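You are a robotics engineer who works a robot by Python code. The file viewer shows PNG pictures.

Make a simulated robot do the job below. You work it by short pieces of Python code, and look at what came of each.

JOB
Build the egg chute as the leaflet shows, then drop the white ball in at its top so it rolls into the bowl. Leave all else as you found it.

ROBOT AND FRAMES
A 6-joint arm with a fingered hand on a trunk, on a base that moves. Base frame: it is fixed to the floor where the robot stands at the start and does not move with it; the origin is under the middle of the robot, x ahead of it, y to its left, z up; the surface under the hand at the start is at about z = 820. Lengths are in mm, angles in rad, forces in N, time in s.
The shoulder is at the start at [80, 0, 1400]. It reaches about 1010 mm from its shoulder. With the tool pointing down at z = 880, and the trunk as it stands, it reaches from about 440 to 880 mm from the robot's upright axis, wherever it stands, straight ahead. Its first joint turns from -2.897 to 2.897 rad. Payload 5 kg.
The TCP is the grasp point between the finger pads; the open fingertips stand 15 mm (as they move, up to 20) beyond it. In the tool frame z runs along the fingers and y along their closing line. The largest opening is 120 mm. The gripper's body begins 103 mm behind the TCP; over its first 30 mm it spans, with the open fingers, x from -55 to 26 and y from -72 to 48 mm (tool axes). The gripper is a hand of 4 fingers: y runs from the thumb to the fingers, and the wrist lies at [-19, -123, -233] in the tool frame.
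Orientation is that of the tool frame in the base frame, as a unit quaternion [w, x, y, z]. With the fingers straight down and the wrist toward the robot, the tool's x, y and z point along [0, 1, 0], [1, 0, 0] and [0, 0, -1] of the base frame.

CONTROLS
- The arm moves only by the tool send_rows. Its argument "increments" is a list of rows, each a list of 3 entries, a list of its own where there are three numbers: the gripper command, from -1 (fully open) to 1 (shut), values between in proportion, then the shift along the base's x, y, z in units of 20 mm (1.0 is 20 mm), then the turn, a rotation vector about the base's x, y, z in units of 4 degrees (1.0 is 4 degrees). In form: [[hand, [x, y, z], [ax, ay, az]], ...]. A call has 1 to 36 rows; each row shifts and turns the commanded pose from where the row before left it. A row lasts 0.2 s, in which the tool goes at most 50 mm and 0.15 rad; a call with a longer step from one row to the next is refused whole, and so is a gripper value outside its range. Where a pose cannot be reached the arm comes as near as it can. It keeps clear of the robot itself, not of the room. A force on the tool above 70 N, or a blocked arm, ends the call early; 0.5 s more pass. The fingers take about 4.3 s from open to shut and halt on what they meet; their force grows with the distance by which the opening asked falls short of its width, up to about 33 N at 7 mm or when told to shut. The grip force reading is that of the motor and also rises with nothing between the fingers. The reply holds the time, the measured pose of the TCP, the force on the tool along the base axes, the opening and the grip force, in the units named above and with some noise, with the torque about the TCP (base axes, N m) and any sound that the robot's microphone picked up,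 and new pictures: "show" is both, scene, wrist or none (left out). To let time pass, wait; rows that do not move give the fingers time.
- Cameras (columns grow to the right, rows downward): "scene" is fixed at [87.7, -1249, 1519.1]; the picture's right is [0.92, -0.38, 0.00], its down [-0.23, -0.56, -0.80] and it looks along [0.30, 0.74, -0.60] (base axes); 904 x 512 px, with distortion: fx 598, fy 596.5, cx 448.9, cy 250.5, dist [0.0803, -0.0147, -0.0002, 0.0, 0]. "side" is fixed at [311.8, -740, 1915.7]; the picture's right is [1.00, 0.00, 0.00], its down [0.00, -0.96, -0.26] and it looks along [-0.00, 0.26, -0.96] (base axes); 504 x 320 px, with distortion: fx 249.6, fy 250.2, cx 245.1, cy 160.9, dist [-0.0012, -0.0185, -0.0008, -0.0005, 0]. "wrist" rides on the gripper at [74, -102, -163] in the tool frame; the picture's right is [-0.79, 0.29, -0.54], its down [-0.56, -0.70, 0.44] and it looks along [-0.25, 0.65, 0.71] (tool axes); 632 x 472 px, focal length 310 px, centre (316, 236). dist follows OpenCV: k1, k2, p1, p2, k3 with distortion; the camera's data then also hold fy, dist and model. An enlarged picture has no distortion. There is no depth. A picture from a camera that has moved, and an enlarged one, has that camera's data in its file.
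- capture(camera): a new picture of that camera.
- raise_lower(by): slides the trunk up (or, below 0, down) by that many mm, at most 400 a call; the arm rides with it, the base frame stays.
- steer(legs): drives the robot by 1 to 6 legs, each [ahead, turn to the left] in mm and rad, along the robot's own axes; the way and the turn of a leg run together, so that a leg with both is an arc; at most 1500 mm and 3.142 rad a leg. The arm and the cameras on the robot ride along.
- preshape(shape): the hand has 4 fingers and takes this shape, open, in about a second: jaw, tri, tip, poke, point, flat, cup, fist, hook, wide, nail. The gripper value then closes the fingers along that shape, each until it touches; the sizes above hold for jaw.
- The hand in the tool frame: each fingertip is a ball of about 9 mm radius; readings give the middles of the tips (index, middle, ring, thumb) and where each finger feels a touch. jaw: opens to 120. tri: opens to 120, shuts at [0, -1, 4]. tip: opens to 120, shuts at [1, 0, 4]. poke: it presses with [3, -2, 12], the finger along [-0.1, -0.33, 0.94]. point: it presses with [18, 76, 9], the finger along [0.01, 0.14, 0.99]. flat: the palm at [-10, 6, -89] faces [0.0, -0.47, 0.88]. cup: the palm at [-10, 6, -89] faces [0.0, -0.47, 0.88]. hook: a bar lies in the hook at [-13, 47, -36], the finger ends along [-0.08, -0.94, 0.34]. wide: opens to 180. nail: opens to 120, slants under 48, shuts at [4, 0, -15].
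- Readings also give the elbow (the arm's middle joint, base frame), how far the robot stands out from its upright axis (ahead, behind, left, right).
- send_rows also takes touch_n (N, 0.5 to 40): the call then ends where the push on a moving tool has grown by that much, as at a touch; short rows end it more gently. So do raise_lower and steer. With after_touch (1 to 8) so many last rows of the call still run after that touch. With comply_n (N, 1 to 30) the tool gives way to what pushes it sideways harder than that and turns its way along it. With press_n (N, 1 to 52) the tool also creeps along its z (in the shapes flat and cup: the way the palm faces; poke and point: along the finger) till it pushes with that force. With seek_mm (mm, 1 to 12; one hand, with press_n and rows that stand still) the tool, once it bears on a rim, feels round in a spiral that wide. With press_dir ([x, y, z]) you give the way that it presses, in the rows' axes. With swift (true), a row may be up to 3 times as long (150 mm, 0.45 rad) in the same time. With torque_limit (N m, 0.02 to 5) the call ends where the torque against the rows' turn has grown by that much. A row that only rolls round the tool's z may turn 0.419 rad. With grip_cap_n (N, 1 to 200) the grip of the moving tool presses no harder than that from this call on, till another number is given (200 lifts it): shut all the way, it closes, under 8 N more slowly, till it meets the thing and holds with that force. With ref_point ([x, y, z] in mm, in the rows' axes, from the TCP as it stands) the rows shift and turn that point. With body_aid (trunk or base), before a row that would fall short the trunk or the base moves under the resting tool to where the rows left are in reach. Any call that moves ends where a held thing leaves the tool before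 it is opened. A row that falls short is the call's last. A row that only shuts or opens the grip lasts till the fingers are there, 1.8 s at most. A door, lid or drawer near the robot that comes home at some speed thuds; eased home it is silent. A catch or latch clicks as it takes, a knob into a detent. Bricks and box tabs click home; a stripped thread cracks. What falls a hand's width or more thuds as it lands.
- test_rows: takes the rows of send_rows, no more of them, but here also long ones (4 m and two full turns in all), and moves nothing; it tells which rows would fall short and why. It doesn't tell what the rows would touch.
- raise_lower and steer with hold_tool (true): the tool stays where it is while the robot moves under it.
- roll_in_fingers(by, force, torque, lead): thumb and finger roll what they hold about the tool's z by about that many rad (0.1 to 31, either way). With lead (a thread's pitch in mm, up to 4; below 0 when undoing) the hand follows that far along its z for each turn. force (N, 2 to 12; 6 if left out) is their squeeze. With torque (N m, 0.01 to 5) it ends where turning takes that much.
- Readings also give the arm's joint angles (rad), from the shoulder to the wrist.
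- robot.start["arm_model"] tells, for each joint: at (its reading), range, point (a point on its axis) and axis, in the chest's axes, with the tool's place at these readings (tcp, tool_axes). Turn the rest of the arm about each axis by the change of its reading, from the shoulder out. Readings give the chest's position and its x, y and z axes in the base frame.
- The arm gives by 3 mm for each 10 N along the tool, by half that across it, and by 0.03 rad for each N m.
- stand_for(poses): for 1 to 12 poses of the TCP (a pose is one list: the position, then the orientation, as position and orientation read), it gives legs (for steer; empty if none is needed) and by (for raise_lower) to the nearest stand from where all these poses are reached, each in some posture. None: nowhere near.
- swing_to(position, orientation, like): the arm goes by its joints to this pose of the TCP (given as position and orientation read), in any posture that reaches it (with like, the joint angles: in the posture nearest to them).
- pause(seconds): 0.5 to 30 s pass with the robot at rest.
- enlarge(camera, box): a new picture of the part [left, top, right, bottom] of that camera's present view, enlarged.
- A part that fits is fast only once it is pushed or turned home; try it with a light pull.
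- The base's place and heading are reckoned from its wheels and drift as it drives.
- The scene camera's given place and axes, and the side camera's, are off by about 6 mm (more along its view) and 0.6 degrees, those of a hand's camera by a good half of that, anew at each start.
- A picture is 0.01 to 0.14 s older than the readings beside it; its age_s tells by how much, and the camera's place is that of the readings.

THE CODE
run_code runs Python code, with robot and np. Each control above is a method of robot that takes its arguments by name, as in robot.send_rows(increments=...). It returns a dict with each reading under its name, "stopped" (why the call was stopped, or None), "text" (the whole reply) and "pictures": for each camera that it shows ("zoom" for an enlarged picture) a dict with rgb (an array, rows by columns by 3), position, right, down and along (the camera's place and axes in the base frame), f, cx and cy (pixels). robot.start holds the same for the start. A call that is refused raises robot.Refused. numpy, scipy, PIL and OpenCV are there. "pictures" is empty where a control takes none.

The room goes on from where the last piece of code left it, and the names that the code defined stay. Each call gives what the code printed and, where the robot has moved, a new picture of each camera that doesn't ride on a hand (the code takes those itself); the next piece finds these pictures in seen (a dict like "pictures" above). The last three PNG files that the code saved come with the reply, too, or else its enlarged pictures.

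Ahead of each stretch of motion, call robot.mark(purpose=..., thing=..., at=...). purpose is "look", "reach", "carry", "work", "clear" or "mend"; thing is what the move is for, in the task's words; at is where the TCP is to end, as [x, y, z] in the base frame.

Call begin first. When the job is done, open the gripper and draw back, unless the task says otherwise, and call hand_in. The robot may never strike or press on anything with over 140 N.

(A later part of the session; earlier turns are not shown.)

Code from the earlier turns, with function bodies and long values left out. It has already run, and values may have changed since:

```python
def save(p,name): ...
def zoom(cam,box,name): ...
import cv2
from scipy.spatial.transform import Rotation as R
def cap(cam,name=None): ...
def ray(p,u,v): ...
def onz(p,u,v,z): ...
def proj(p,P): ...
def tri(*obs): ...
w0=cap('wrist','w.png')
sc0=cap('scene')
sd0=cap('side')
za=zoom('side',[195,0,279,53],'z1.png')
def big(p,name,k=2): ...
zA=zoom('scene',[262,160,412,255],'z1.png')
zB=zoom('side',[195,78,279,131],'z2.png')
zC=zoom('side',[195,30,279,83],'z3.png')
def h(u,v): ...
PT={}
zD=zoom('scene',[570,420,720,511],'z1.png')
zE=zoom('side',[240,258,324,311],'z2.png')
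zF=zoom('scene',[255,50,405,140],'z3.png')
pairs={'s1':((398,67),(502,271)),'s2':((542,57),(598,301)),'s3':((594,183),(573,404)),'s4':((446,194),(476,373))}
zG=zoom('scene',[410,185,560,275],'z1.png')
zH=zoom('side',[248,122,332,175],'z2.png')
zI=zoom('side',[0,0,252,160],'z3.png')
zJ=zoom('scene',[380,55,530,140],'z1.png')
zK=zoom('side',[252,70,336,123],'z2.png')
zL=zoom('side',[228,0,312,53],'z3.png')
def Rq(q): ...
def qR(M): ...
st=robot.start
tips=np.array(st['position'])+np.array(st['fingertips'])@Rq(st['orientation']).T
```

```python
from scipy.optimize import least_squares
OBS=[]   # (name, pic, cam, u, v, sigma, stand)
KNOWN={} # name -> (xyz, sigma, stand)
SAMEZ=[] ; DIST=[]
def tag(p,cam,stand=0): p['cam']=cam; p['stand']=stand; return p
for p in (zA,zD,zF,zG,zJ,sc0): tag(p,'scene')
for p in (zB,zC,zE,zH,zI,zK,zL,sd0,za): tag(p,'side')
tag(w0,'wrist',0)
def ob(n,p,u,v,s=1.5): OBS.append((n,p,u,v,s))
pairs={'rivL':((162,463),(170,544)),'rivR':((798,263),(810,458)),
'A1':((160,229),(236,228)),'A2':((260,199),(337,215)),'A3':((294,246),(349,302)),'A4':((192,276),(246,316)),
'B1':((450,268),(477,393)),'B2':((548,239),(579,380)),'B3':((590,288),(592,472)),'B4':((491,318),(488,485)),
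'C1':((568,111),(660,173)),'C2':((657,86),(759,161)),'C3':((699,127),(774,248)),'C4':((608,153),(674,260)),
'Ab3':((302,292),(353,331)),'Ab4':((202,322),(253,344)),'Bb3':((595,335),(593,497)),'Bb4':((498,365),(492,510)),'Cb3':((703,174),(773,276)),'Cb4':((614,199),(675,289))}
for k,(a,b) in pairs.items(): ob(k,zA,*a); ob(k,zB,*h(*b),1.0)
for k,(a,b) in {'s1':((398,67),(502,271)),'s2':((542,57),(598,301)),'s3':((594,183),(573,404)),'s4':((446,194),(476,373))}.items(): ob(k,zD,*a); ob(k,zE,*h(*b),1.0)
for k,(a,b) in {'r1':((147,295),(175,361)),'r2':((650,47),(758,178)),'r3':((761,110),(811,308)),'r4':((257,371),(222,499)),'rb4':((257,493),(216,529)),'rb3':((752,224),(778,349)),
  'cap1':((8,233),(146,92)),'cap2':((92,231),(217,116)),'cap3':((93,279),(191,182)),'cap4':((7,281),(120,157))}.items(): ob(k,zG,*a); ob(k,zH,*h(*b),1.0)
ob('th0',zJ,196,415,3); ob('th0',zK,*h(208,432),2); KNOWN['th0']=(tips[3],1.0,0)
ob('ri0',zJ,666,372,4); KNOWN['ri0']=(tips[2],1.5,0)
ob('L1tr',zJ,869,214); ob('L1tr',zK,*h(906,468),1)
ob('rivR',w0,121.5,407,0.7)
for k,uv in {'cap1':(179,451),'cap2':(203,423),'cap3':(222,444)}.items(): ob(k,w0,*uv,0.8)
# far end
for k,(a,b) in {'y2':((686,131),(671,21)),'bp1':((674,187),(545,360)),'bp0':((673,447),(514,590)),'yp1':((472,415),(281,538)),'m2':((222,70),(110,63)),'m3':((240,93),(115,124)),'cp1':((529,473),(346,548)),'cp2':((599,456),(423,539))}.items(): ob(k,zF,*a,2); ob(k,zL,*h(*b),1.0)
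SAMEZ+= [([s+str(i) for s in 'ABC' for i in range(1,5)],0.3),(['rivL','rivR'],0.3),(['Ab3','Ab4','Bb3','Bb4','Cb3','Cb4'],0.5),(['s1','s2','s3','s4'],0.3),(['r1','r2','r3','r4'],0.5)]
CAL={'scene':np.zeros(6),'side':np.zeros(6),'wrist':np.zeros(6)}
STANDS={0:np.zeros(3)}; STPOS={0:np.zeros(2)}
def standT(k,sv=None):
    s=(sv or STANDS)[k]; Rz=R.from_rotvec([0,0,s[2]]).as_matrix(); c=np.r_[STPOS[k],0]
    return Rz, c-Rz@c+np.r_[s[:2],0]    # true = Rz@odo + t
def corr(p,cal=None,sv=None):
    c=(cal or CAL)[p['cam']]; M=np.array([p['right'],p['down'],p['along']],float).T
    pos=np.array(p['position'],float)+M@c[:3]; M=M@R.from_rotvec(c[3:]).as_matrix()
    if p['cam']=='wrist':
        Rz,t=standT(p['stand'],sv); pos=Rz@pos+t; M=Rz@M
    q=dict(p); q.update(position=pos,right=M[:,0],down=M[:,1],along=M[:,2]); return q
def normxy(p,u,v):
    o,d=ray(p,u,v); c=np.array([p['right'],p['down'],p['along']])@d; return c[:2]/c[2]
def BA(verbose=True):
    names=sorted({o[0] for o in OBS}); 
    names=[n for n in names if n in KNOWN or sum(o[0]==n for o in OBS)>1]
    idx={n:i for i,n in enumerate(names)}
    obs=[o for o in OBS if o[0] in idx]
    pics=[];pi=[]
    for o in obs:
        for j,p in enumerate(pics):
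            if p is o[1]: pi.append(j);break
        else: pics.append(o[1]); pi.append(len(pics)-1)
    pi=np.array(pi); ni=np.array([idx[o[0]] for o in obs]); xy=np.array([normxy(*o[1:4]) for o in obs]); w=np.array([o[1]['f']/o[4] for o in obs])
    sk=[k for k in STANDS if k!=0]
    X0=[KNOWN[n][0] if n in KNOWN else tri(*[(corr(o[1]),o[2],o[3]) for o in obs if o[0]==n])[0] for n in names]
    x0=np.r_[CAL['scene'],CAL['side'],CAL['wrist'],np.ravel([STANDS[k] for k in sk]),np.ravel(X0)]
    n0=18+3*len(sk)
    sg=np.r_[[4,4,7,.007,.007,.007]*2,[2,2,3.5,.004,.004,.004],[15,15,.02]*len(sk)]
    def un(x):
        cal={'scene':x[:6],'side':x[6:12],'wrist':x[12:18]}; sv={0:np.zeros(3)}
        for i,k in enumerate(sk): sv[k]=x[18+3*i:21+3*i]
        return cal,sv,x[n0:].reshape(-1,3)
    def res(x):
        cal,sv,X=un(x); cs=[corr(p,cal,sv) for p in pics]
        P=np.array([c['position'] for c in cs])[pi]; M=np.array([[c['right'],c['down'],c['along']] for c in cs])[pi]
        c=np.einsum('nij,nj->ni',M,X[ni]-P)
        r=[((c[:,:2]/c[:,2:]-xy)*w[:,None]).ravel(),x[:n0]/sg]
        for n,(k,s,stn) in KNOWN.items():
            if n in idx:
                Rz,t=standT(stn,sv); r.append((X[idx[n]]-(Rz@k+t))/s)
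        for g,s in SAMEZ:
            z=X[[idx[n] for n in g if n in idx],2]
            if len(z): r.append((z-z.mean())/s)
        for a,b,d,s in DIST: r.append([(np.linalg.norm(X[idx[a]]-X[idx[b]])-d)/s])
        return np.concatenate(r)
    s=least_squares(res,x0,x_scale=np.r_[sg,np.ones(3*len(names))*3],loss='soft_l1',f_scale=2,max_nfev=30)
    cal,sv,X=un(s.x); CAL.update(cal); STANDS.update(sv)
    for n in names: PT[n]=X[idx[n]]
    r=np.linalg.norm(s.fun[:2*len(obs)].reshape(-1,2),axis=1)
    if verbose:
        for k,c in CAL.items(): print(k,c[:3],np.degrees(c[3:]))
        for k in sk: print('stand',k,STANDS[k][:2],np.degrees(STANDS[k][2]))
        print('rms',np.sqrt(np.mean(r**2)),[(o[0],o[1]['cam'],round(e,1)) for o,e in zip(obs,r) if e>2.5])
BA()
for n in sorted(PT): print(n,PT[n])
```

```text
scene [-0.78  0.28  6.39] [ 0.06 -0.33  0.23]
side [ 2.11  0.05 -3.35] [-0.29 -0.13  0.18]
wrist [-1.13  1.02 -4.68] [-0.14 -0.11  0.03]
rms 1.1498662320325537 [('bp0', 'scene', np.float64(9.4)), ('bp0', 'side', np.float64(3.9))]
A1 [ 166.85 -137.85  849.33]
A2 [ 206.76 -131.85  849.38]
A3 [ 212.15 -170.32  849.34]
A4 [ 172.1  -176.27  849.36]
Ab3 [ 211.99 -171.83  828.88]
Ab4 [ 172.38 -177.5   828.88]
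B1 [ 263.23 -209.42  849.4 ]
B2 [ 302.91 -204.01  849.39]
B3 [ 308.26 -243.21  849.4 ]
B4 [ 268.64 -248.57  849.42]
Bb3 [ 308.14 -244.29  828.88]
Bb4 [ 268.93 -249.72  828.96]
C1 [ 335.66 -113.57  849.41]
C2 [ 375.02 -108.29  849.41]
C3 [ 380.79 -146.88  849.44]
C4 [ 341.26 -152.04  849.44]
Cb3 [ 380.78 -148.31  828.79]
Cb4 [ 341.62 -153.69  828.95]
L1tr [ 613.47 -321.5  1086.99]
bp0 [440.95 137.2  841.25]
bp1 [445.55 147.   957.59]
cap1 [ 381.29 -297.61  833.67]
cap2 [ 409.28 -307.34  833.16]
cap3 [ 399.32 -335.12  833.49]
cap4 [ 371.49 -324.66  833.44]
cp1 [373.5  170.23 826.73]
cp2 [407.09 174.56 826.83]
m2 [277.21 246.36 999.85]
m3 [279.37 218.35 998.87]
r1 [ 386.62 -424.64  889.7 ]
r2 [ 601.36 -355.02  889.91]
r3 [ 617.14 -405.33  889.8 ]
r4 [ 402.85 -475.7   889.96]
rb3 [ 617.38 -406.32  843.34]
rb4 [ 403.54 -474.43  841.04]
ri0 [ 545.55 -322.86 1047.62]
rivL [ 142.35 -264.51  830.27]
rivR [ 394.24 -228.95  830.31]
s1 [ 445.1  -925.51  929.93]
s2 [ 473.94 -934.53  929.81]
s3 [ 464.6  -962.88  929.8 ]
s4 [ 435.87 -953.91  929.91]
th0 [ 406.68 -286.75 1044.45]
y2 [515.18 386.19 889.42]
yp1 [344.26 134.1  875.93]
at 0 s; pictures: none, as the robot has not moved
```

```python
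OBS[:]=[o for o in OBS if o[0]!='bp0']
BA()
cs=corr(sd0); cc=corr(sc0)
def t3(u,v): return ((u+.5)/3-.5,(v+.5)/3-.5)
print('bench front',onz(cs,*t3(634,562),820),onz(cs,*t3(674,920),820),onz(cs,*t3(590,180),820),onz(cc,170,84,820))
print('bench back',onz(cs,*t3(992,510),820),onz(cs,*t3(1100,958),820),onz(cs,*t3(872,0),820))
print('leaf2 top',tri((cc,587,148),(cs,*t3(990,515))),tri((cc,886,296),(cs,*t3(1116,911))))
print('leaf2 bot',tri((cc,504,312),(cs,*t3(832,578))),tri((cc,729,508),(cs,*t3(912,888))))
print('leaf1 top',PT['L1tr'],onz(cs,*t3(900,51),1087),'bot',onz(cs,*t3(836,421),822),onz(cc,362,151,822))
print('other table',onz(cs,*t3(350,625),0),onz(cs,*t3(120,566),800), onz(cs,*t3(355,950),0),'leg',onz(cs,*t3(248,136),0),onz(corr(zI),*h(350,30),0))
print('ball',tri((cc,314,156),(corr(zC),*h(503,399))))
cz=corr(za)
for uv in [(126,118),(166,122),(158,157),(115,152)]: print('tall',onz(cz,*uv,1070),onz(cz,*uv,1050))
for uv in [(215,33),(252,31),(255,61),(217,64)]: print('med',onz(cz,*uv,1000))
print('med base',onz(cz,229,236,820),onz(cz,262,234,820))
print('rack',onz(cz,204,310,820),onz(cz,203,290,840),onz(cz,122,72,840))
for uv in [(150,73),(140,8),(160,136)]: print('rackposts',onz(cz,*uv,960),onz(cz,*uv,980))
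cl=corr(zL)
for uv in [(550,28),(671,21),(604,468)]: print('yel',onz(cl,*h(*uv),890))
for uv in [(162,40),(670,52)]: print('blue',onz(cl,*h(*uv),842))
print('blue sock',onz(cl,*h(366,76),820))
cf=corr(zF)
print('blue top',onz(cf,650,72,890),onz(cf,676,107,890),onz(cf,247,124,890))
print('bluepanel',PT['bp1'],onz(cl,*h(468,0),958),onz(cf,592,122,958))
print('tray',onz(cs,*t3(668,402),850),onz(cs,*t3(738,518),850))
zM=zoom('scene',[230,115,380,210],'z1.png')
zN=zoom('side',[0,160,252,320],'z2.png')
```

```text
scene [-0.39  0.53  6.87] [ 0.08 -0.36  0.24]
side [ 1.63 -0.28 -3.62] [-0.3  -0.11  0.21]
wrist [-1.07  1.06 -4.71] [-0.15 -0.11  0.03]
rms 0.44515905109579024 []
bench front [ 159.52 -564.26  820.  ] [  227.55 -1039.53   820.  ] [ 63.04  91.12 820.  ] [-18.87 702.13 820.  ]
bench back [ 696.13 -487.47  820.  ] [  785.8  -1088.65   820.  ] [564.4  475.47 820.  ]
leaf2 top (array([ 600.33, -553.22, 1083.18]), [1.5, 1.5]) (array([ 694.52, -963.55, 1082.86]), [0.7, 0.7])
leaf2 bot (array([ 451.76, -589.88,  824.48]), [0.9, 0.9]) (array([  541.94, -1000.09,   830.31]), [0.4, 0.4])
leaf1 top [ 613.5  -321.44 1086.89] [ 537.03   92.09 1087.  ] bot [ 466.18 -345.7   822.  ] [391.54  69.81 822.  ]
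other table [-670.18 -591.55    0.  ] [-625.92 -566.37  800.  ] [ -568.11 -1328.03     0.  ] leg [-1182.34   879.55     0.  ] [-1270.06  1370.15     0.  ]
ball (array([271.97,  55.  , 839.88]), [0.4, 0.4])
tall [ 192.21   95.99 1070.  ] [ 189.35  115.69 1050.  ]
tall [ 220.11   92.44 1070.  ] [ 217.91  112.06 1050.  ]
tall [ 215.19   63.01 1070.  ] [ 212.88   81.94 1050.  ]
tall [ 185.4    67.36 1070.  ] [ 182.39   86.38 1050.  ]
med [ 248.27  244.16 1000.  ]
med [ 276.62  245.91 1000.  ]
med [ 279.07  217.45 1000.  ]
med [ 250.14  214.79 1000.  ]
med base [250.48 215.24 820.  ] [279.45 217.19 820.  ]
rack [229.59 139.11 820.  ] [229.99 143.12 840.  ] [154.43 372.75 840.  ]
rackposts [194.35 247.85 960.  ] [196.83 227.24 980.  ]
rackposts [184.79 312.37 960.  ] [187.48 290.42 980.  ]
rackposts [203.6  187.01 960.  ] [205.89 167.67 980.  ]
yel [462.5  382.23 890.  ]
yel [514.86 385.7  890.  ]
yel [477.3  155.78 890.  ]
blue [294.19 428.85 842.  ]
blue [523.04 420.78 842.  ]
blue sock [387.38 431.59 820.  ]
blue top [522.21 473.13 890.  ] [520.37 419.08 890.  ] [315.31 482.08 890.  ]
bluepanel [445.61 146.85 957.8 ] [419.97 322.37 958.  ] [433.58 234.98 958.  ]
tray [ 207.56 -324.25  850.  ] [ 313.58 -504.94  850.  ]
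at 0 s; pictures: z1.png, z2.png
```

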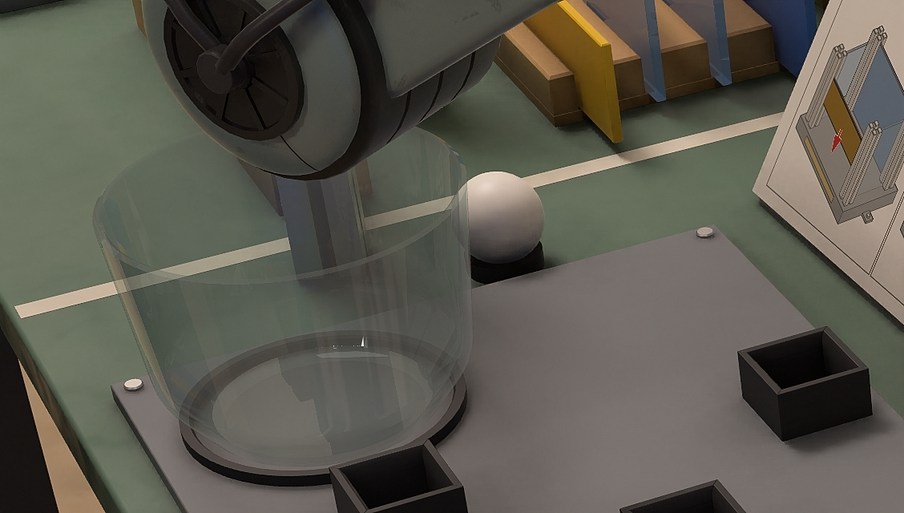

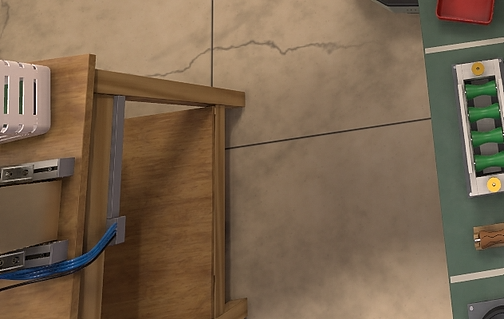

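```python
AM=robot.start['arm_model']
JI=[0,1,3,4,5,6]
q0=np.array(AM['at'])[JI]; PJ=np.array(AM['point'])[JI]; AX=np.array(AM['axis'])[JI]; AX=AX/np.linalg.norm(AX,axis=1)[:,None]; RG=np.array(AM['range'])[JI]
T0=np.array(AM['tcp']); R0=np.array(AM['tool_axes']).T
def rod(a,t):
    K=np.array([[0,-a[2],a[1]],[a[2],0,-a[0]],[-a[1],a[0],0]]); return np.eye(3)+np.sin(t)*K+(1-np.cos(t))*K@K
def fk(q):
    M=np.eye(3);t=np.zeros(3);ps=[];ax=[]
    for i in range(6):
        ps.append(M@PJ[i]+t); ax.append(M@AX[i])
        Ri=rod(AX[i],q[i]-q0[i]); t=t+M@(PJ[i]-Ri@PJ[i]); M=M@Ri
    return M@T0+t,M@R0,np.array(ps),np.array(ax)
def Rz(a): return rod([0,0,1],np.radians(a))
RD=np.array([[0,1,0],[1,0,0],[0,0,-1.]]).T
def Rt(psi,pitch=0,roll=0): return Rz(psi)@RD@rod([1,0,0],np.radians(pitch))@rod([0,1,0],np.radians(roll))
def ik(P,M,stand,q=None,n=40):
    x,y,hd,zc=stand; B=Rz(hd); P=B.T@(np.array(P,float)-[x,y,zc]); M=B.T@M
    if q is None:
        w=P+M@[-19,-123,-233]; q=np.array([-np.arctan2(w[1],w[0]-80),.5,1.3,0,-1.2,0])
    q=q.copy()
    for _ in range(n):
        p,m,ps,ax=fk(q); e=np.r_[(P-p)/300,R.from_matrix(M@m.T).as_rotvec()]
        if np.linalg.norm(e)<1e-4: break
        J=np.vstack([np.cross(ax,p-ps).T/300,ax.T]); d=np.linalg.solve(J.T@J+1e-3*np.eye(6),J.T@e)
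        q=np.clip(q+d*min(1,.4/np.abs(d).max()),RG[:,0],RG[:,1])
    ok=np.linalg.norm(e)<3e-3
    mar=np.minimum(q-RG[:,0],RG[:,1]-q).min() if ok else -np.linalg.norm(e)
    return q,mar,ps@B.T+[x,y,zc]
SA,SB,SC=[np.mean([PT[s+str(i)] for i in range(1,5)],0) for s in 'ABC']
print(SA,SB,SC)
POSES={'short':([455,-944,915],-17.5),'A':([*SA[:2],925],8),'Ah':([*SA[:2],1000],8),'med':([264,231,985],3.7),'medh':([264,231,1100],3.7),'B':([*SB[:2],995],8),'tall':([203,80,1055],-8),'C':([*SC[:2],1062],8),'Ch':([*SC[:2],1160],8),
'blue':([410,450,872],88),'blueh':([410,450,1100],88),'yel':([496,270,875],3.7),'yelh':([496,270,1100],3.7),'yB':([*SB[:2],1040],98),'yBh':([*SB[:2],1150],98),'red':([502,-415,872],108),'redh':([460,-420,1150],108),'ball':([272,55,845],8),'drop':([347,-50,1130],8)}
for stand in [(-300,0,0,1400),(-300,0,0,1550),(-300,0,-10,1500),(-250,-100,0,1500),(-250,-400,-10,1450),(-250,-500,30,1450),(-200,-400,60,1450),(-150,-450,90,1450)]:
    print(stand,{k:round(ik(P,Rt(a),stand)[1],2).item() for k,(P,a) in POSES.items()})
print(robot.stand_for(poses=[[*map(float,P),*qR(Rt(a))] for k,(P,a) in POSES.items() if k in('short','A','Ah')])['text'])
print(robot.stand_for(poses=[[*map(float,P),*qR(Rt(a))] for k,(P,a) in POSES.items() if k in('A','med','B','tall','Ch','blue','yel','yB','red','ball','drop')])['text'])
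print(robot.stand_for(poses=[[*map(float,P),*qR(Rt(a))] for k,(P,a) in POSES.items() if k in('short','A','med','B','tall','Ch','blue','yel','yB','red','ball','drop')])['text'])
```

```text
[ 189.51 -154.09  849.57] [ 285.76 -226.36  849.62] [ 358.17 -130.28  849.65]
(-300, 0, 0, 1400) {'short': -1.13, 'A': 0.35, 'Ah': 0.13, 'med': 0.29, 'medh': -0.02, 'B': 0.25, 'tall': -0.03, 'C': 0.19, 'Ch': -0.03, 'blue': -0.12, 'blueh': 0.47, 'yel': 0.88, 'yelh': 0.46, 'yB': -0.51, 'yBh': -0.72, 'red': -0.72, 'redh': -0.41, 'ball': 0.64, 'drop': -0.01}
(-300, 0, 0, 1550) {'short': -1.29, 'A': 0.75, 'Ah': 0.56, 'med': 0.71, 'medh': 0.39, 'B': 0.62, 'tall': 0.34, 'C': 0.55, 'Ch': 0.31, 'blue': -0.35, 'blueh': -0.01, 'yel': -0.11, 'yelh': 0.77, 'yB': -0.08, 'yBh': -0.41, 'red': -0.87, 'redh': -0.49, 'ball': 1.07, 'drop': 0.37}
(-300, 0, -10, 1500) {'short': -1.2, 'A': 0.6, 'Ah': 0.43, 'med': 0.57, 'medh': 0.25, 'B': 0.5, 'tall': 0.26, 'C': 0.43, 'Ch': 0.19, 'blue': -0.28, 'blueh': 0.31, 'yel': -0.03, 'yelh': 0.67, 'yB': -0.25, 'yBh': -0.54, 'red': -0.8, 'redh': -0.42, 'ball': 0.91, 'drop': 0.24}
(-250, -100, 0, 1500) {'short': -0.9, 'A': 0.42, 'Ah': 0.23, 'med': 0.51, 'medh': 0.21, 'B': 0.48, 'tall': 0.23, 'C': 0.38, 'Ch': 0.11, 'blue': -0.25, 'blueh': 0.22, 'yel': -0.01, 'yelh': 0.62, 'yB': -0.4, 'yBh': -0.67, 'red': -0.57, 'redh': -0.19, 'ball': 0.83, 'drop': 0.18}
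(-250, -400, -10, 1450) {'short': -0.1, 'A': 0.46, 'Ah': 0.3, 'med': 0.65, 'medh': 0.46, 'B': 0.4, 'tall': 0.14, 'C': 0.31, 'Ch': 0.07, 'blue': -0.84, 'blueh': -0.65, 'yel': -0.57, 'yelh': -0.33, 'yB': -0.1, 'yBh': -0.36, 'red': -0.22, 'redh': -0.25, 'ball': 0.81, 'drop': 0.18}
(-250, -500, 30, 1450) {'short': -0.02, 'A': 0.51, 'Ah': 0.3, 'med': -0.1, 'medh': 0.38, 'B': 0.4, 'tall': 0.2, 'C': 0.34, 'Ch': 0.12, 'blue': -0.97, 'blueh': -0.79, 'yel': -0.7, 'yelh': -0.49, 'yB': -0.01, 'yBh': -0.27, 'red': -0.23, 'redh': -0.18, 'ball': 0.87, 'drop': 0.24}
(-200, -400, 60, 1450) {'short': -0.26, 'A': 0.32, 'Ah': 0.16, 'med': 0.51, 'medh': 0.28, 'B': 0.33, 'tall': 0.07, 'C': 0.27, 'Ch': 0.01, 'blue': -0.64, 'blueh': -0.43, 'yel': -0.36, 'yelh': -0.15, 'yB': -0.26, 'yBh': -0.51, 'red': -0.24, 'redh': -0.31, 'ball': 0.77, 'drop': 0.11}
(-150, -450, 90, 1450) {'short': -0.15, 'A': 0.35, 'Ah': 0.19, 'med': 0.55, 'medh': 0.32, 'B': 0.33, 'tall': 0.07, 'C': 0.26, 'Ch': 0.01, 'blue': -0.7, 'blueh': -0.51, 'yel': -0.43, 'yelh': -0.23, 'yB': -0.2, 'yBh': -0.46, 'red': -0.18, 'redh': -0.35, 'ball': 0.76, 'drop': 0.11}
legs: [[0.0, -1.571], [525.0, 0.0], [0.0, 1.571]]
by: 100.0
legs: None
by: None
legs: None
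by: None
at 0 s; pictures: scene, side
```

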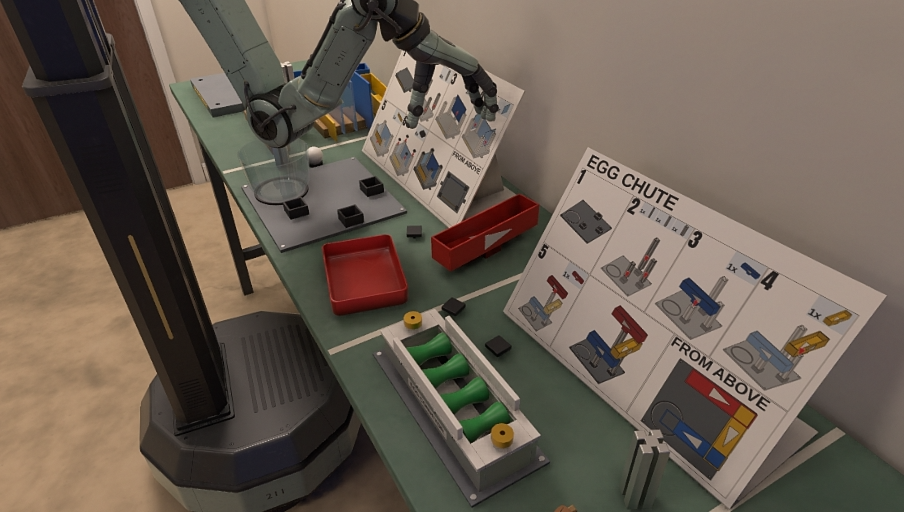

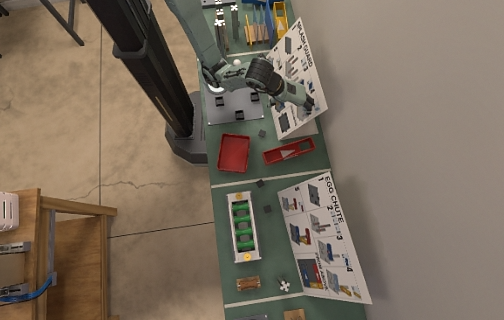

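```python
ci=corr(zI)
a=tri((cc,176,433),(ci,*h(710,557))); b=tri((cc,233,418),(ci,*h(781,557))); print(a,b,onz(ci,*h(792,424),b[0][2]))
print('collar',tri((cc,24,88),(ci,*h(470,228))),tri((cc,104,84),(ci,*h(592,238))))
print('base',onz(cc,140,440,a[0][2]-40),onz(cc,232,492,a[0][2]-40),onz(cc,300,468,a[0][2]-40))
print('bench leg',onz(cc,246,294,0))
e1=np.array([np.cos(np.radians(8.05)),np.sin(np.radians(8.05))]); e2=np.array([-e1[1],e1[0]])
E0=np.array([78,0.])
def lane(d,s,z,hd=98): 
    p=E0-d*e1+s*e2; return (p[0],p[1],hd,z)
def sets(rb,ry,rr):
    G1={'short':([455,-944,915],-17.5,0),'shorth':([430,-900,1050],-17.5,0),'A':([*SA[:2],925],8,0),'Ah':([*SA[:2],1000],8,0)}
    G2={'med':([264,231,985],3.7,0),'medh':([320,100,1100],3.7,0),'B':([*SB[:2],995],8,0),'Bh':([*SB[:2],1060],8,0),'tall':([203,80,1055],-8,0),'tallh':([203,80,1110],-8,0),'C':([*SC[:2],1062],8,0),'Ch':([*SC[:2],1130],8,0),
    'blue':([410,450,868],88,rb),'blueh':([410,450,1050],88,rb),'bA':([*SA[:2],965],8,rb),'bAh':([*SA[:2],1060],8,rb),'yel':([496,270,870],3.7,ry),'yelh':([420,270,1180],3.7,ry)}
    G3={'yB':([*SB[:2],1035],98,ry),'yBh':([*SB[:2],1110],98,ry),'red':([502,-415,868],108,rr),'redh':([440,-420,1150],80,rr),'rC':([*SC[:2],1105],8,rr),'rCh':([*SC[:2],1170],8,rr),'ball':([272,55,845],8,0),'drop':([347,-50,1170],8,0)}
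    return G1,G2,G3
print(Rt(90,0,-20)@[-19,-123,-233])
for d in (280,340):
  for gi,G in enumerate(sets(-20,-20,-20)):
    out=[]
    for s in ([-800,-700,-600],[-150,-50,50,150],[-750,-650,-550,-450])[gi]:
      for z in (1450,1500,1555):
        m={k:ik(P,Rt(a,0,r),lane(d,s,z),n=25)[1] for k,(P,a,r) in G.items()}
        k=min(m,key=m.get); out.append((round(m[k],2).item(),s,z,k))
    print(d,gi,sorted(out)[::-1][:5])
```

```text
(array([-184.86, -135.46,  266.7 ]), [0.3, 0.3]) (array([ -57.17, -130.49,  250.9 ]), [1.4, 1.4]) [-51.32 141.15 250.9 ]
collar (array([-178.98, -115.41, 1132.92]), [0.2, 0.2]) (array([ -66.94, -120.19, 1125.28]), [2.8, 2.8])
base [-274.4   -86.33  226.7 ] [ -82.04 -322.1   226.7 ] [  72.27 -322.86  226.7 ]
bench leg [ 23.35 665.08   0.  ]
[ -61.84 -123.    225.45]
280 0 [(0.58, -800, 1555, 'Ah'), (0.51, -700, 1555, 'Ah'), (0.47, -600, 1555, 'short'), (0.45, -800, 1500, 'shorth'), (0.38, -700, 1500, 'Ah')]
280 1 [(0.17, 150, 1500, 'tallh'), (0.13, 50, 1500, 'tallh'), (0.0, 150, 1450, 'tallh'), (-0.04, 50, 1450, 'tallh'), (-0.08, -50, 1450, 'tallh')]
280 2 [(0.13, -550, 1500, 'rCh'), (0.04, -550, 1450, 'redh'), (-0.05, -450, 1500, 'red'), (-0.07, -450, 1450, 'yBh'), (-0.08, -550, 1555, 'red')]
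340 0 [(0.64, -800, 1555, 'A'), (0.59, -700, 1555, 'Ah'), (0.5, -800, 1500, 'shorth'), (0.46, -700, 1500, 'Ah'), (0.44, -600, 1500, 'Ah')]
340 1 [(-0.06, 150, 1450, 'yel'), (-0.12, 50, 1450, 'yel'), (-0.17, 150, 1500, 'yel'), (-0.2, -50, 1450, 'yel'), (-0.21, 50, 1500, 'yel')]
340 2 [(-0.06, -550, 1450, 'red'), (-0.13, -450, 1450, 'red'), (-0.18, -450, 1500, 'red'), (-0.19, -650, 1450, 'ball'), (-0.22, -550, 1555, 'red')]
at 0 s; pictures: none, as the robot has not moved
```

```python
LAST=robot.start
def rep(r):
    global LAST; LAST=r
    print({k:r.get(k) for k in ('stopped','clock','position','orientation','force','wrist_torque','finger_gap','gripper_force','joint angles','robot x, y, heading','chest position')})
    ex={k:v for k,v in r.items() if k not in robot.start}
    if ex: print(ex)
    return r
# check the held tool along the arc
q=q0.copy()
for th in np.linspace(0,98,8):
    t=np.radians(th); stn=(-4.8-165*np.sin(t),1.8-165*(1-np.cos(t)),th,1499)
    q,m,ps=ik([475,-287,1147],Rt(0),stn,q); print(round(th),q,round(m,2),ps[2])
robot.mark(purpose='reach',thing='short post',at=[545,-782,1147])
rep(robot.raise_lower(by=100))
r=rep(robot.steer(legs=[[-282,1.71]],hold_tool=True)); print(r['text'])
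```

```text
0 [ 0.84  0.36  2.14  0.51 -1.98 -0.51] 0.03 [ 195.   -131.54 1131.56]
14 [ 1.04  0.43  2.01  0.47 -1.91 -0.51] 0.09 [ 177.11 -129.53 1145.32]
28 [ 1.22  0.5   1.89  0.43 -1.85 -0.5 ] 0.16 [ 157.62 -131.9  1159.29]
42 [ 1.4   0.55  1.78  0.39 -1.78 -0.47] 0.22 [ 137.97 -138.79 1172.53]
56 [ 1.57  0.6   1.7   0.35 -1.73 -0.44] 0.28 [ 119.41 -150.06 1184.02]
70 [ 1.74  0.63  1.63  0.3  -1.68 -0.39] 0.33 [ 103.07 -165.26 1192.74]
84 [ 1.9   0.65  1.6   0.26 -1.64 -0.34] 0.36 [  89.86 -183.71 1197.84]
98 [ 2.07  0.65  1.59  0.21 -1.63 -0.28] 0.38 [  80.47 -204.55 1198.75]
{'stopped': None, 'clock': 1.8, 'position': [476.8, -286.6, 1146.7], 'orientation': [0.0, 0.707, 0.707, -0.001], 'force': [-1.2, -0.1, 0.4], 'wrist_torque': [0.0, -0.01, 0.01], 'finger_gap': 119.9, 'gripper_force': 0.0, 'joint angles': [0.84, 0.349, 0.0, 2.154, 0.51, -1.983, -0.508], 'robot x, y, heading': [-4.8, 1.8, 0.001], 'chest position': [0.8, -0.0, 1499.3]}
{'stopped': None, 'clock': 15.9, 'position': [479.1, -274.5, 1148.1], 'orientation': [0.0, 0.702, 0.713, 0.0], 'force': [0.0, -0.2, 0.9], 'wrist_torque': [0.02, 0.02, -0.01], 'finger_gap': 119.9, 'gripper_force': 0.1, 'joint angles': [2.066, 0.641, 0.0, 1.611, 0.213, -1.635, -0.276], 'robot x, y, heading': [-158.5, -188.2, 1.723], 'chest position': [-160.9, -185.0, 1499.4]}
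{'cut short': 'leg 1'}
clock: 15.9
position: [479.1, -274.5, 1148.1]
orientation: [0.0, 0.702, 0.713, 0.0]
force: [0.0, -0.2, 0.9]
wrist_torque: [0.02, 0.02, -0.01]
finger_gap: 119.9
gripper_force: 0.1
shape: jaw
fingertips: [[7.5, 68.2, 4.0], [-14.4, 69.8, 5.5], [-36.2, 69.5, 0.4], [-0.5, -69.9, 2.3]]
joint angles: [2.066, 0.641, 0.0, 1.611, 0.213, -1.635, -0.276]
elbow: [83.9, -200.1, 1195.0]
trunk travel left (down, up): [-779.0, 61.0]
robot x, y, heading: [-158.5, -188.2, 1.723]
stands out: [296.0, 296.0, 338.0, 710.0]
chest position: [-160.9, -185.0, 1499.4]
chest axes: [[-0.1538, 0.9881, 0.0001], [-0.9881, -0.1538, 0.0001], [0.0001, 0.0, 1.0]]
cut short: leg 1
at 16 s; pictures: scene, side
```

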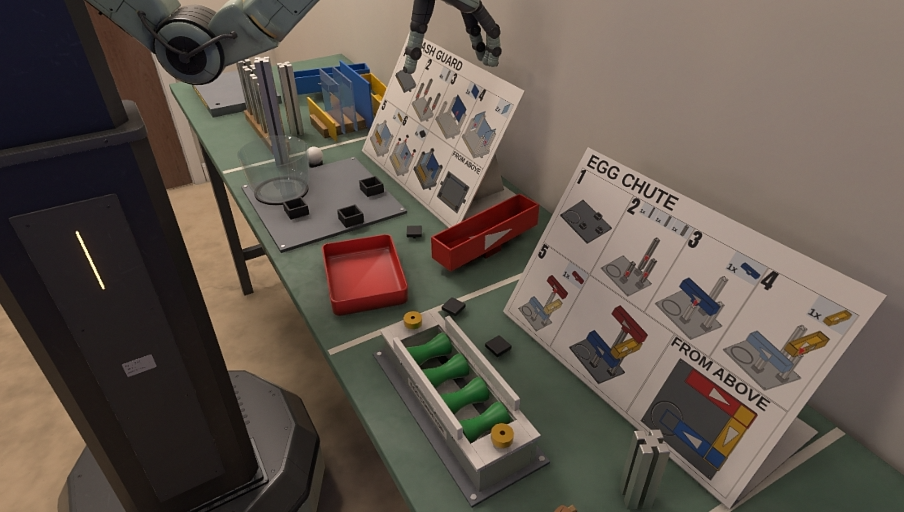

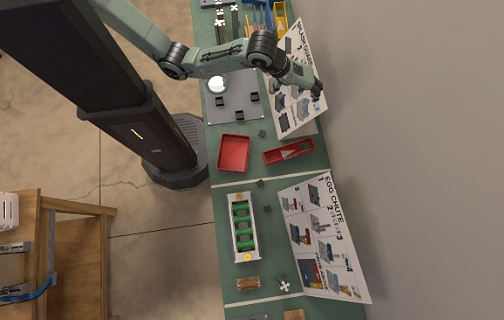

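```python
def tipsW(r): return np.array(r['position'])+np.array(r['fingertips'])@Rq(r['orientation']).T
zO=tag(zoom('scene',[205,50,355,170],'z1.png'),'scene')
zP=tag(zoom('scene',[265,50,415,135],'z2.png'),'scene')
zQ=tag(zoom('scene',[380,0,530,85],'z3.png'),'scene')
print(proj(corr(zQ),tipsW(LAST)))
```

```text
[[599.15 325.19]
 [635.98 352.59]
 [668.61 359.13]
 [173.69 396.27]]
at 16 s; pictures: z1.png, z2.png, z3.png
```

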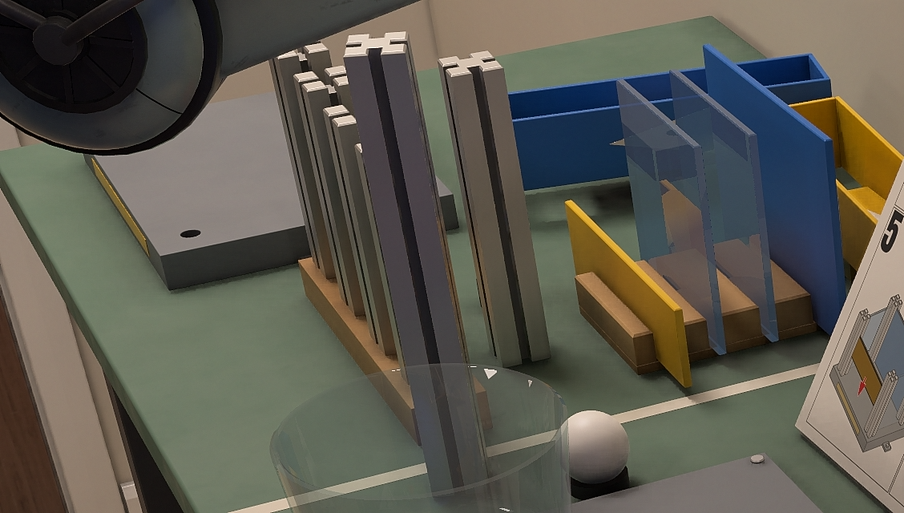

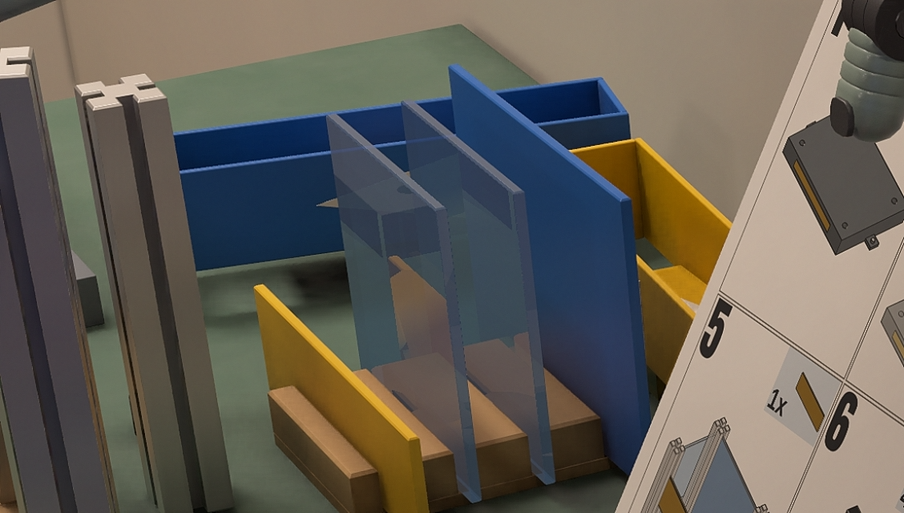

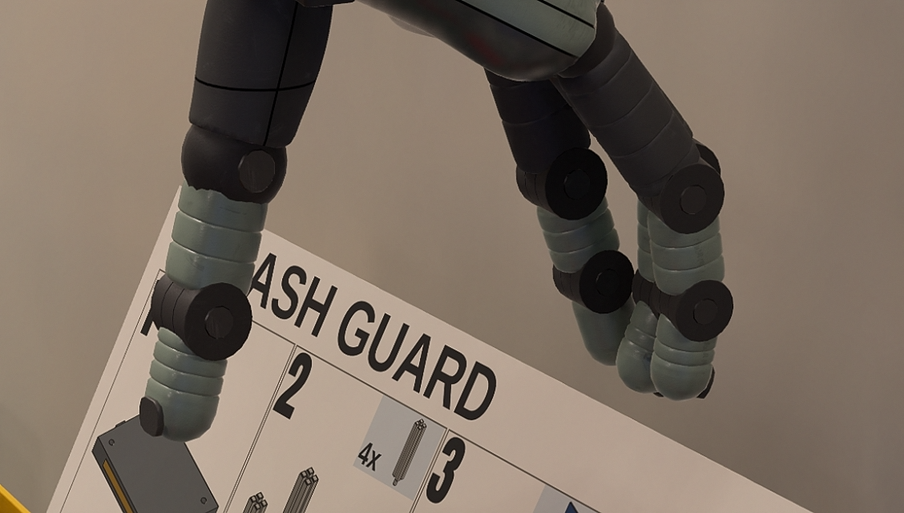

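```python
for k,(a,b) in {'t1':((346,35),(126,118)),'t2':((404,31),(166,122)),'t3':((411,51),(158,157)),'t4':((348,56),(115,152))}.items(): ob(k,zO,*a,1.5); ob(k,za,*b,1.0)
OBS[:]=[o for o in OBS if o[0] not in('m2','m3')]
for k,(a,b) in {'m1':((75,85),(34,68)),'m2':((146,74),(110,63)),'m3':((167,99),(115,125)),'m4':((91,111),(38,130)),'bp2':((452,65),None),'yp2':((258,285),(218,179))}.items():
    ob(k,zP,*a,1.5)
    if b: ob(k,zL,*h(*b),1.0)
rep(robot.steer(legs=[[-510,-0.012]]))
STANDS[1]=np.zeros(3); STPOS[1]=np.array(LAST['robot x, y, heading'][:2]); CUR=1
w1=tag(cap('wrist'),'wrist',1); big(w1,'w.png')
def zat(cam,P,name,k=None,zf=6):
    base=sc0 if cam=='scene' else sd0; H,W=base['rgb'].shape[:2]
    u,v=proj(corr(base),np.array(P,float))[0]; w_,h_=W/zf,H/zf
    u=np.clip(u,w_/2,W-w_/2); v=np.clip(v,h_/2,H-h_/2)
    p=tag(robot.enlarge(camera=cam,box=[int(round(u-w_/2)),int(round(v-h_/2)),int(round(u+w_/2)),int(round(v+h_/2))])['pictures']['zoom'],cam)
    if name: big(p,name,k or (1 if cam=='scene' else 2))
    return p
tp1=tipsW(LAST)
zR=zat('scene',LAST['position'],'z1.png'); zS=zat('side',LAST['position'],'z2.png')
print(proj(corr(zR),tp1),proj(corr(zS),tp1)*2)
```

```text
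{'stopped': None, 'clock': 19.6, 'position': [557.9, -792.3, 1147.8], 'orientation': [0.0, 0.705, 0.71, 0.0], 'force': [0.4, -0.7, 0.2], 'wrist_torque': [0.03, -0.01, -0.02], 'finger_gap': 119.9, 'gripper_force': 0.1, 'joint angles': [2.066, 0.641, 0.0, 1.611, 0.213, -1.635, -0.278], 'robot x, y, heading': [-80.4, -697.0, 1.716], 'chest position': [-80.7, -699.3, 1501.1]}
[[699.75 184.45]
 [784.3  241.63]
 [874.46 273.7 ]
 [150.99 346.24]] [[765.19 281.86]
 [779.66 373.2 ]
 [797.77 468.43]
 [221.71 321.33]]
at 20 s; pictures: scene, side, w.png, z1.png, z2.png
```

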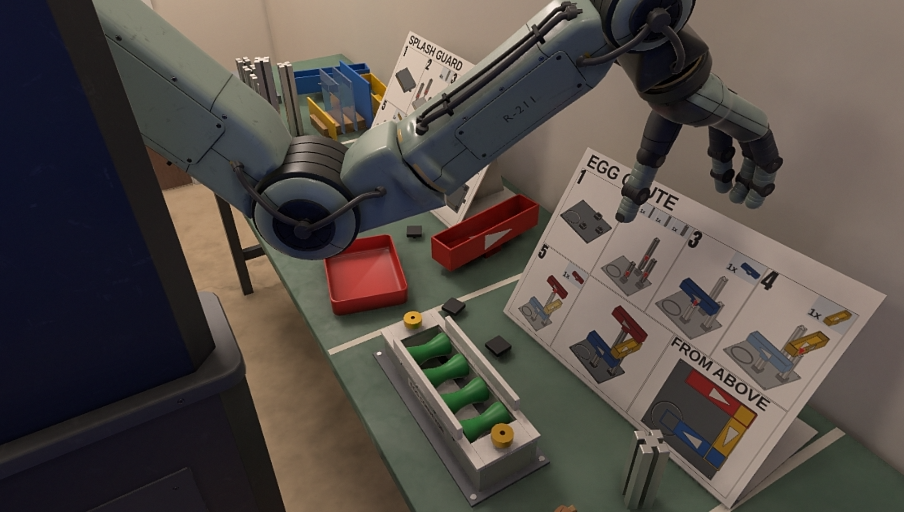

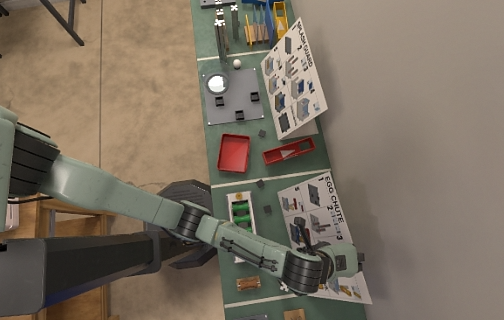

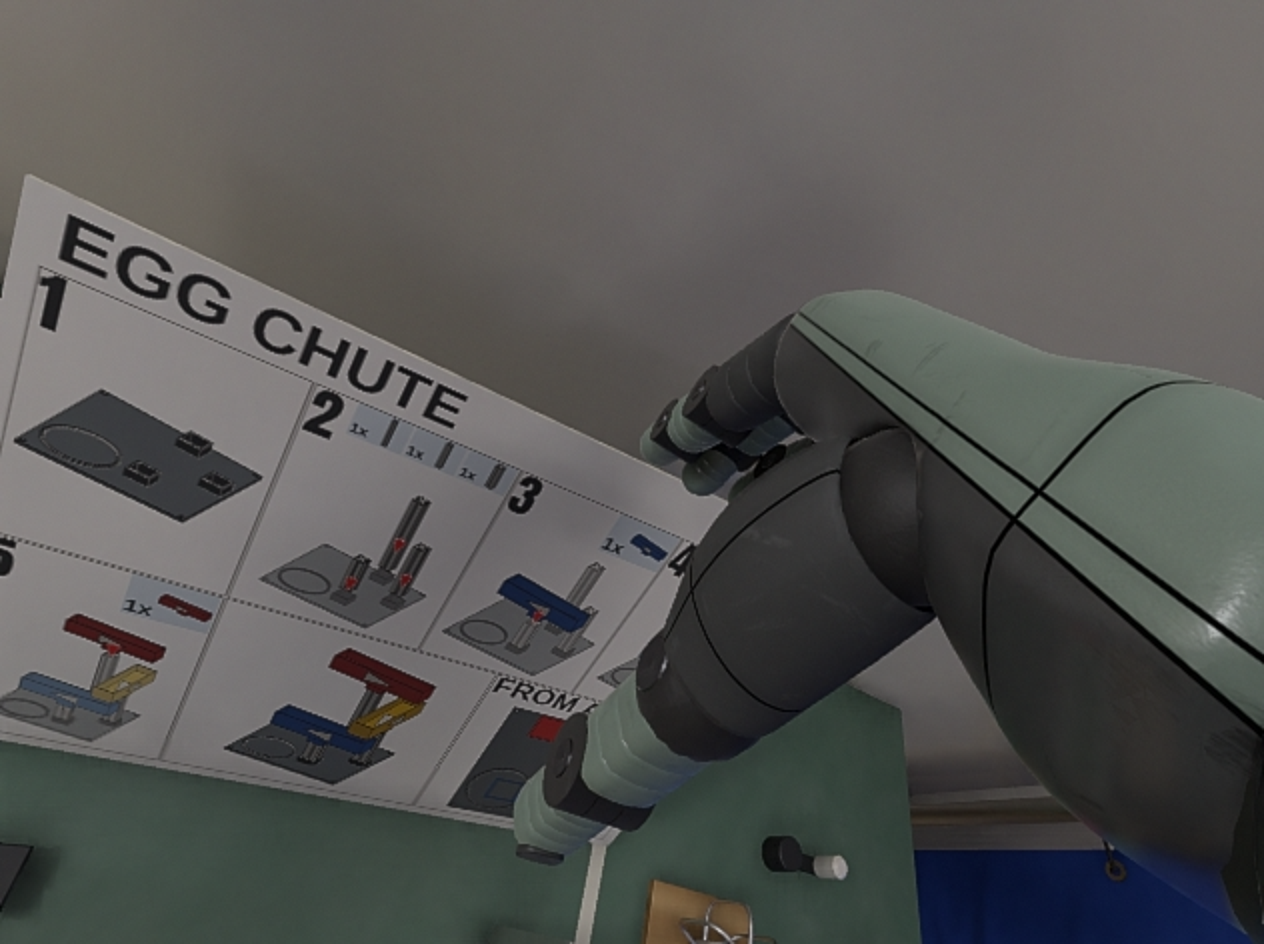

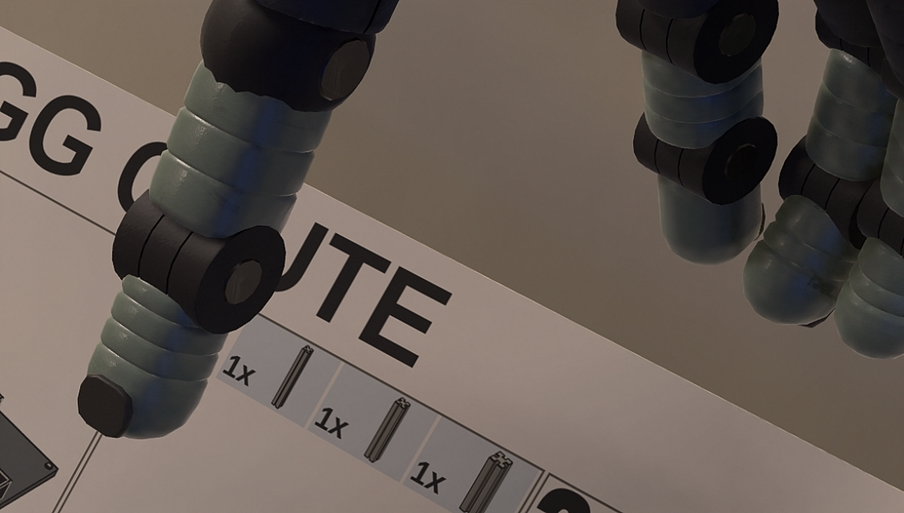

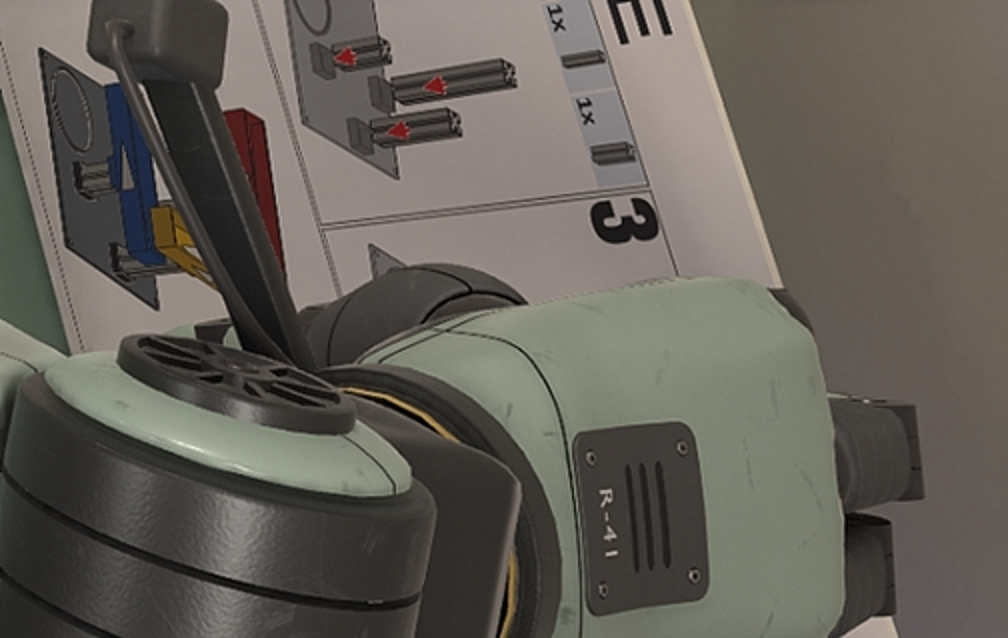

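```python
ob('th1',zR,150,385,4); KNOWN['th1']=(tp1[3],1.0,1)
ob('in1',zR,708,218,4); KNOWN['in1']=(tp1[0],1.0,1)
ob('mi1',zR,790,277,4); KNOWN['mi1']=(tp1[1],1.0,1)
zL2=tag(zoom('scene',[500,140,750,400],'z1.png'),'scene')
def gray(p): return cv2.cvtColor(np.asarray(p['rgb']).astype(np.uint8),cv2.COLOR_RGB2GRAY).astype(np.float32)
def onplane(p,u,v,P0,n):
    o,d=ray(p,u,v); return o+d*((P0-o)@n)/(d@n)
def match(w,ref,P0,n,pts,name,win=12,srch=14,thr=.75):
    cw,cr=corr(w),corr(ref); gw=gray(w); gr=gray(ref); out=[]
    for i,(u,v) in enumerate(pts):
        u=int(round(u));v=int(round(v))
        if not(win<=u<632-win and win<=v<472-win): continue
        m=win+srch; src=np.float32([[0,0],[2*m,0],[2*m,2*m],[0,2*m]])
        dst=np.float32(proj(cr,[onplane(cw,u-m+a,v-m+b,P0,n) for a,b in src]))
        H=cv2.getPerspectiveTransform(src,dst); sc=np.sqrt(cv2.contourArea(dst))/(2*m)
        pr=cv2.warpPerspective(cv2.GaussianBlur(gr,(0,0),max(.3,.45*sc)),H,(2*m+1,2*m+1),flags=cv2.WARP_INVERSE_MAP|cv2.INTER_LINEAR)
        c=cv2.matchTemplate(pr,gw[v-win:v+win+1,u-win:u+win+1],cv2.TM_CCOEFF_NORMED); j,k=np.unravel_index(c.argmax(),c.shape)
        if c.max()<thr or j in(0,2*srch) or k in(0,2*srch): continue
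        f=lambda a,b,d:.5*(a-d)/(a-2*b+d)
        x=k+f(*c[j,k-1:k+2])+win; y=j+f(*c[j-1:j+2,k])+win
        q=H@[x,y,1]; q=q[:2]/q[2]; out.append((round(float(x-m),1),round(float(y-m),1),round(float(c.max()),2)))
        ob(f'{name}{i}',w,u,v,.5); ob(f'{name}{i}',ref,*q,1.0)
    print(out)
L2=np.array([[600.3,-553.2,1083.2],[694.5,-963.5,1082.9],[451.8,-589.9,826]]); n2=np.cross(L2[1]-L2[0],L2[2]-L2[0]); n2/=np.linalg.norm(n2)
match(w1,zL2,L2[0],n2,[h(*a) for a in [(85,245),(55,300),(320,410),(440,410),(195,445),(525,495),(110,645),(345,670),(300,730),(180,605)]],'l2_',thr=.6)
SAMEZ+=[(['t1','t2','t3','t4'],.3),(['m1','m2','m3','m4'],.3)]
BA()
def sq(s):
    P=np.array([PT[s+str(i)] for i in range(1,5)]); c=P.mean(0); d=P-c
    a=np.degrees(np.angle(-np.sum((d[:,0]+1j*d[:,1])**4)))/4
    return c,round(a,2),round(np.mean(np.linalg.norm(d,axis=1))*2**.5,1)
for s in 'smtABC': print(s,*sq(s))
```

```text
[(2.2, 10.2, 0.95), (2.1, 10.4, 0.98), (3.4, 10.9, 0.96), (2.1, 10.9, 0.99), (3.3, 11.2, 0.96), (0.5, 11.7, 0.96), (1.6, 11.8, 0.97), (1.1, 11.9, 0.97), (1.7, 11.9, 0.95)]
scene [-0.65  0.09  7.71] [ 0.04 -0.38  0.16]
side [ 0.66 -0.13 -2.76] [-0.26 -0.07  0.12]
wrist [-1.75  0.59 -4.71] [-0.16 -0.3   0.07]
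stand 1 [-8.69 -6.  ] -0.3311957284484126
rms 0.5285113664147056 []
s [ 454.91 -943.18  929.66] -17.67 30.0
m [262.17 233.29 998.  ] 3.96 29.8
t [ 201.63   82.68 1067.29] -7.94 29.6
A [ 188.81 -152.74  848.  ] 8.26 39.7
B [ 285.24 -224.87  848.06] 7.86 39.8
C [ 357.61 -128.55  848.07] 8.06 39.4
at 20 s; pictures: z1.png
```

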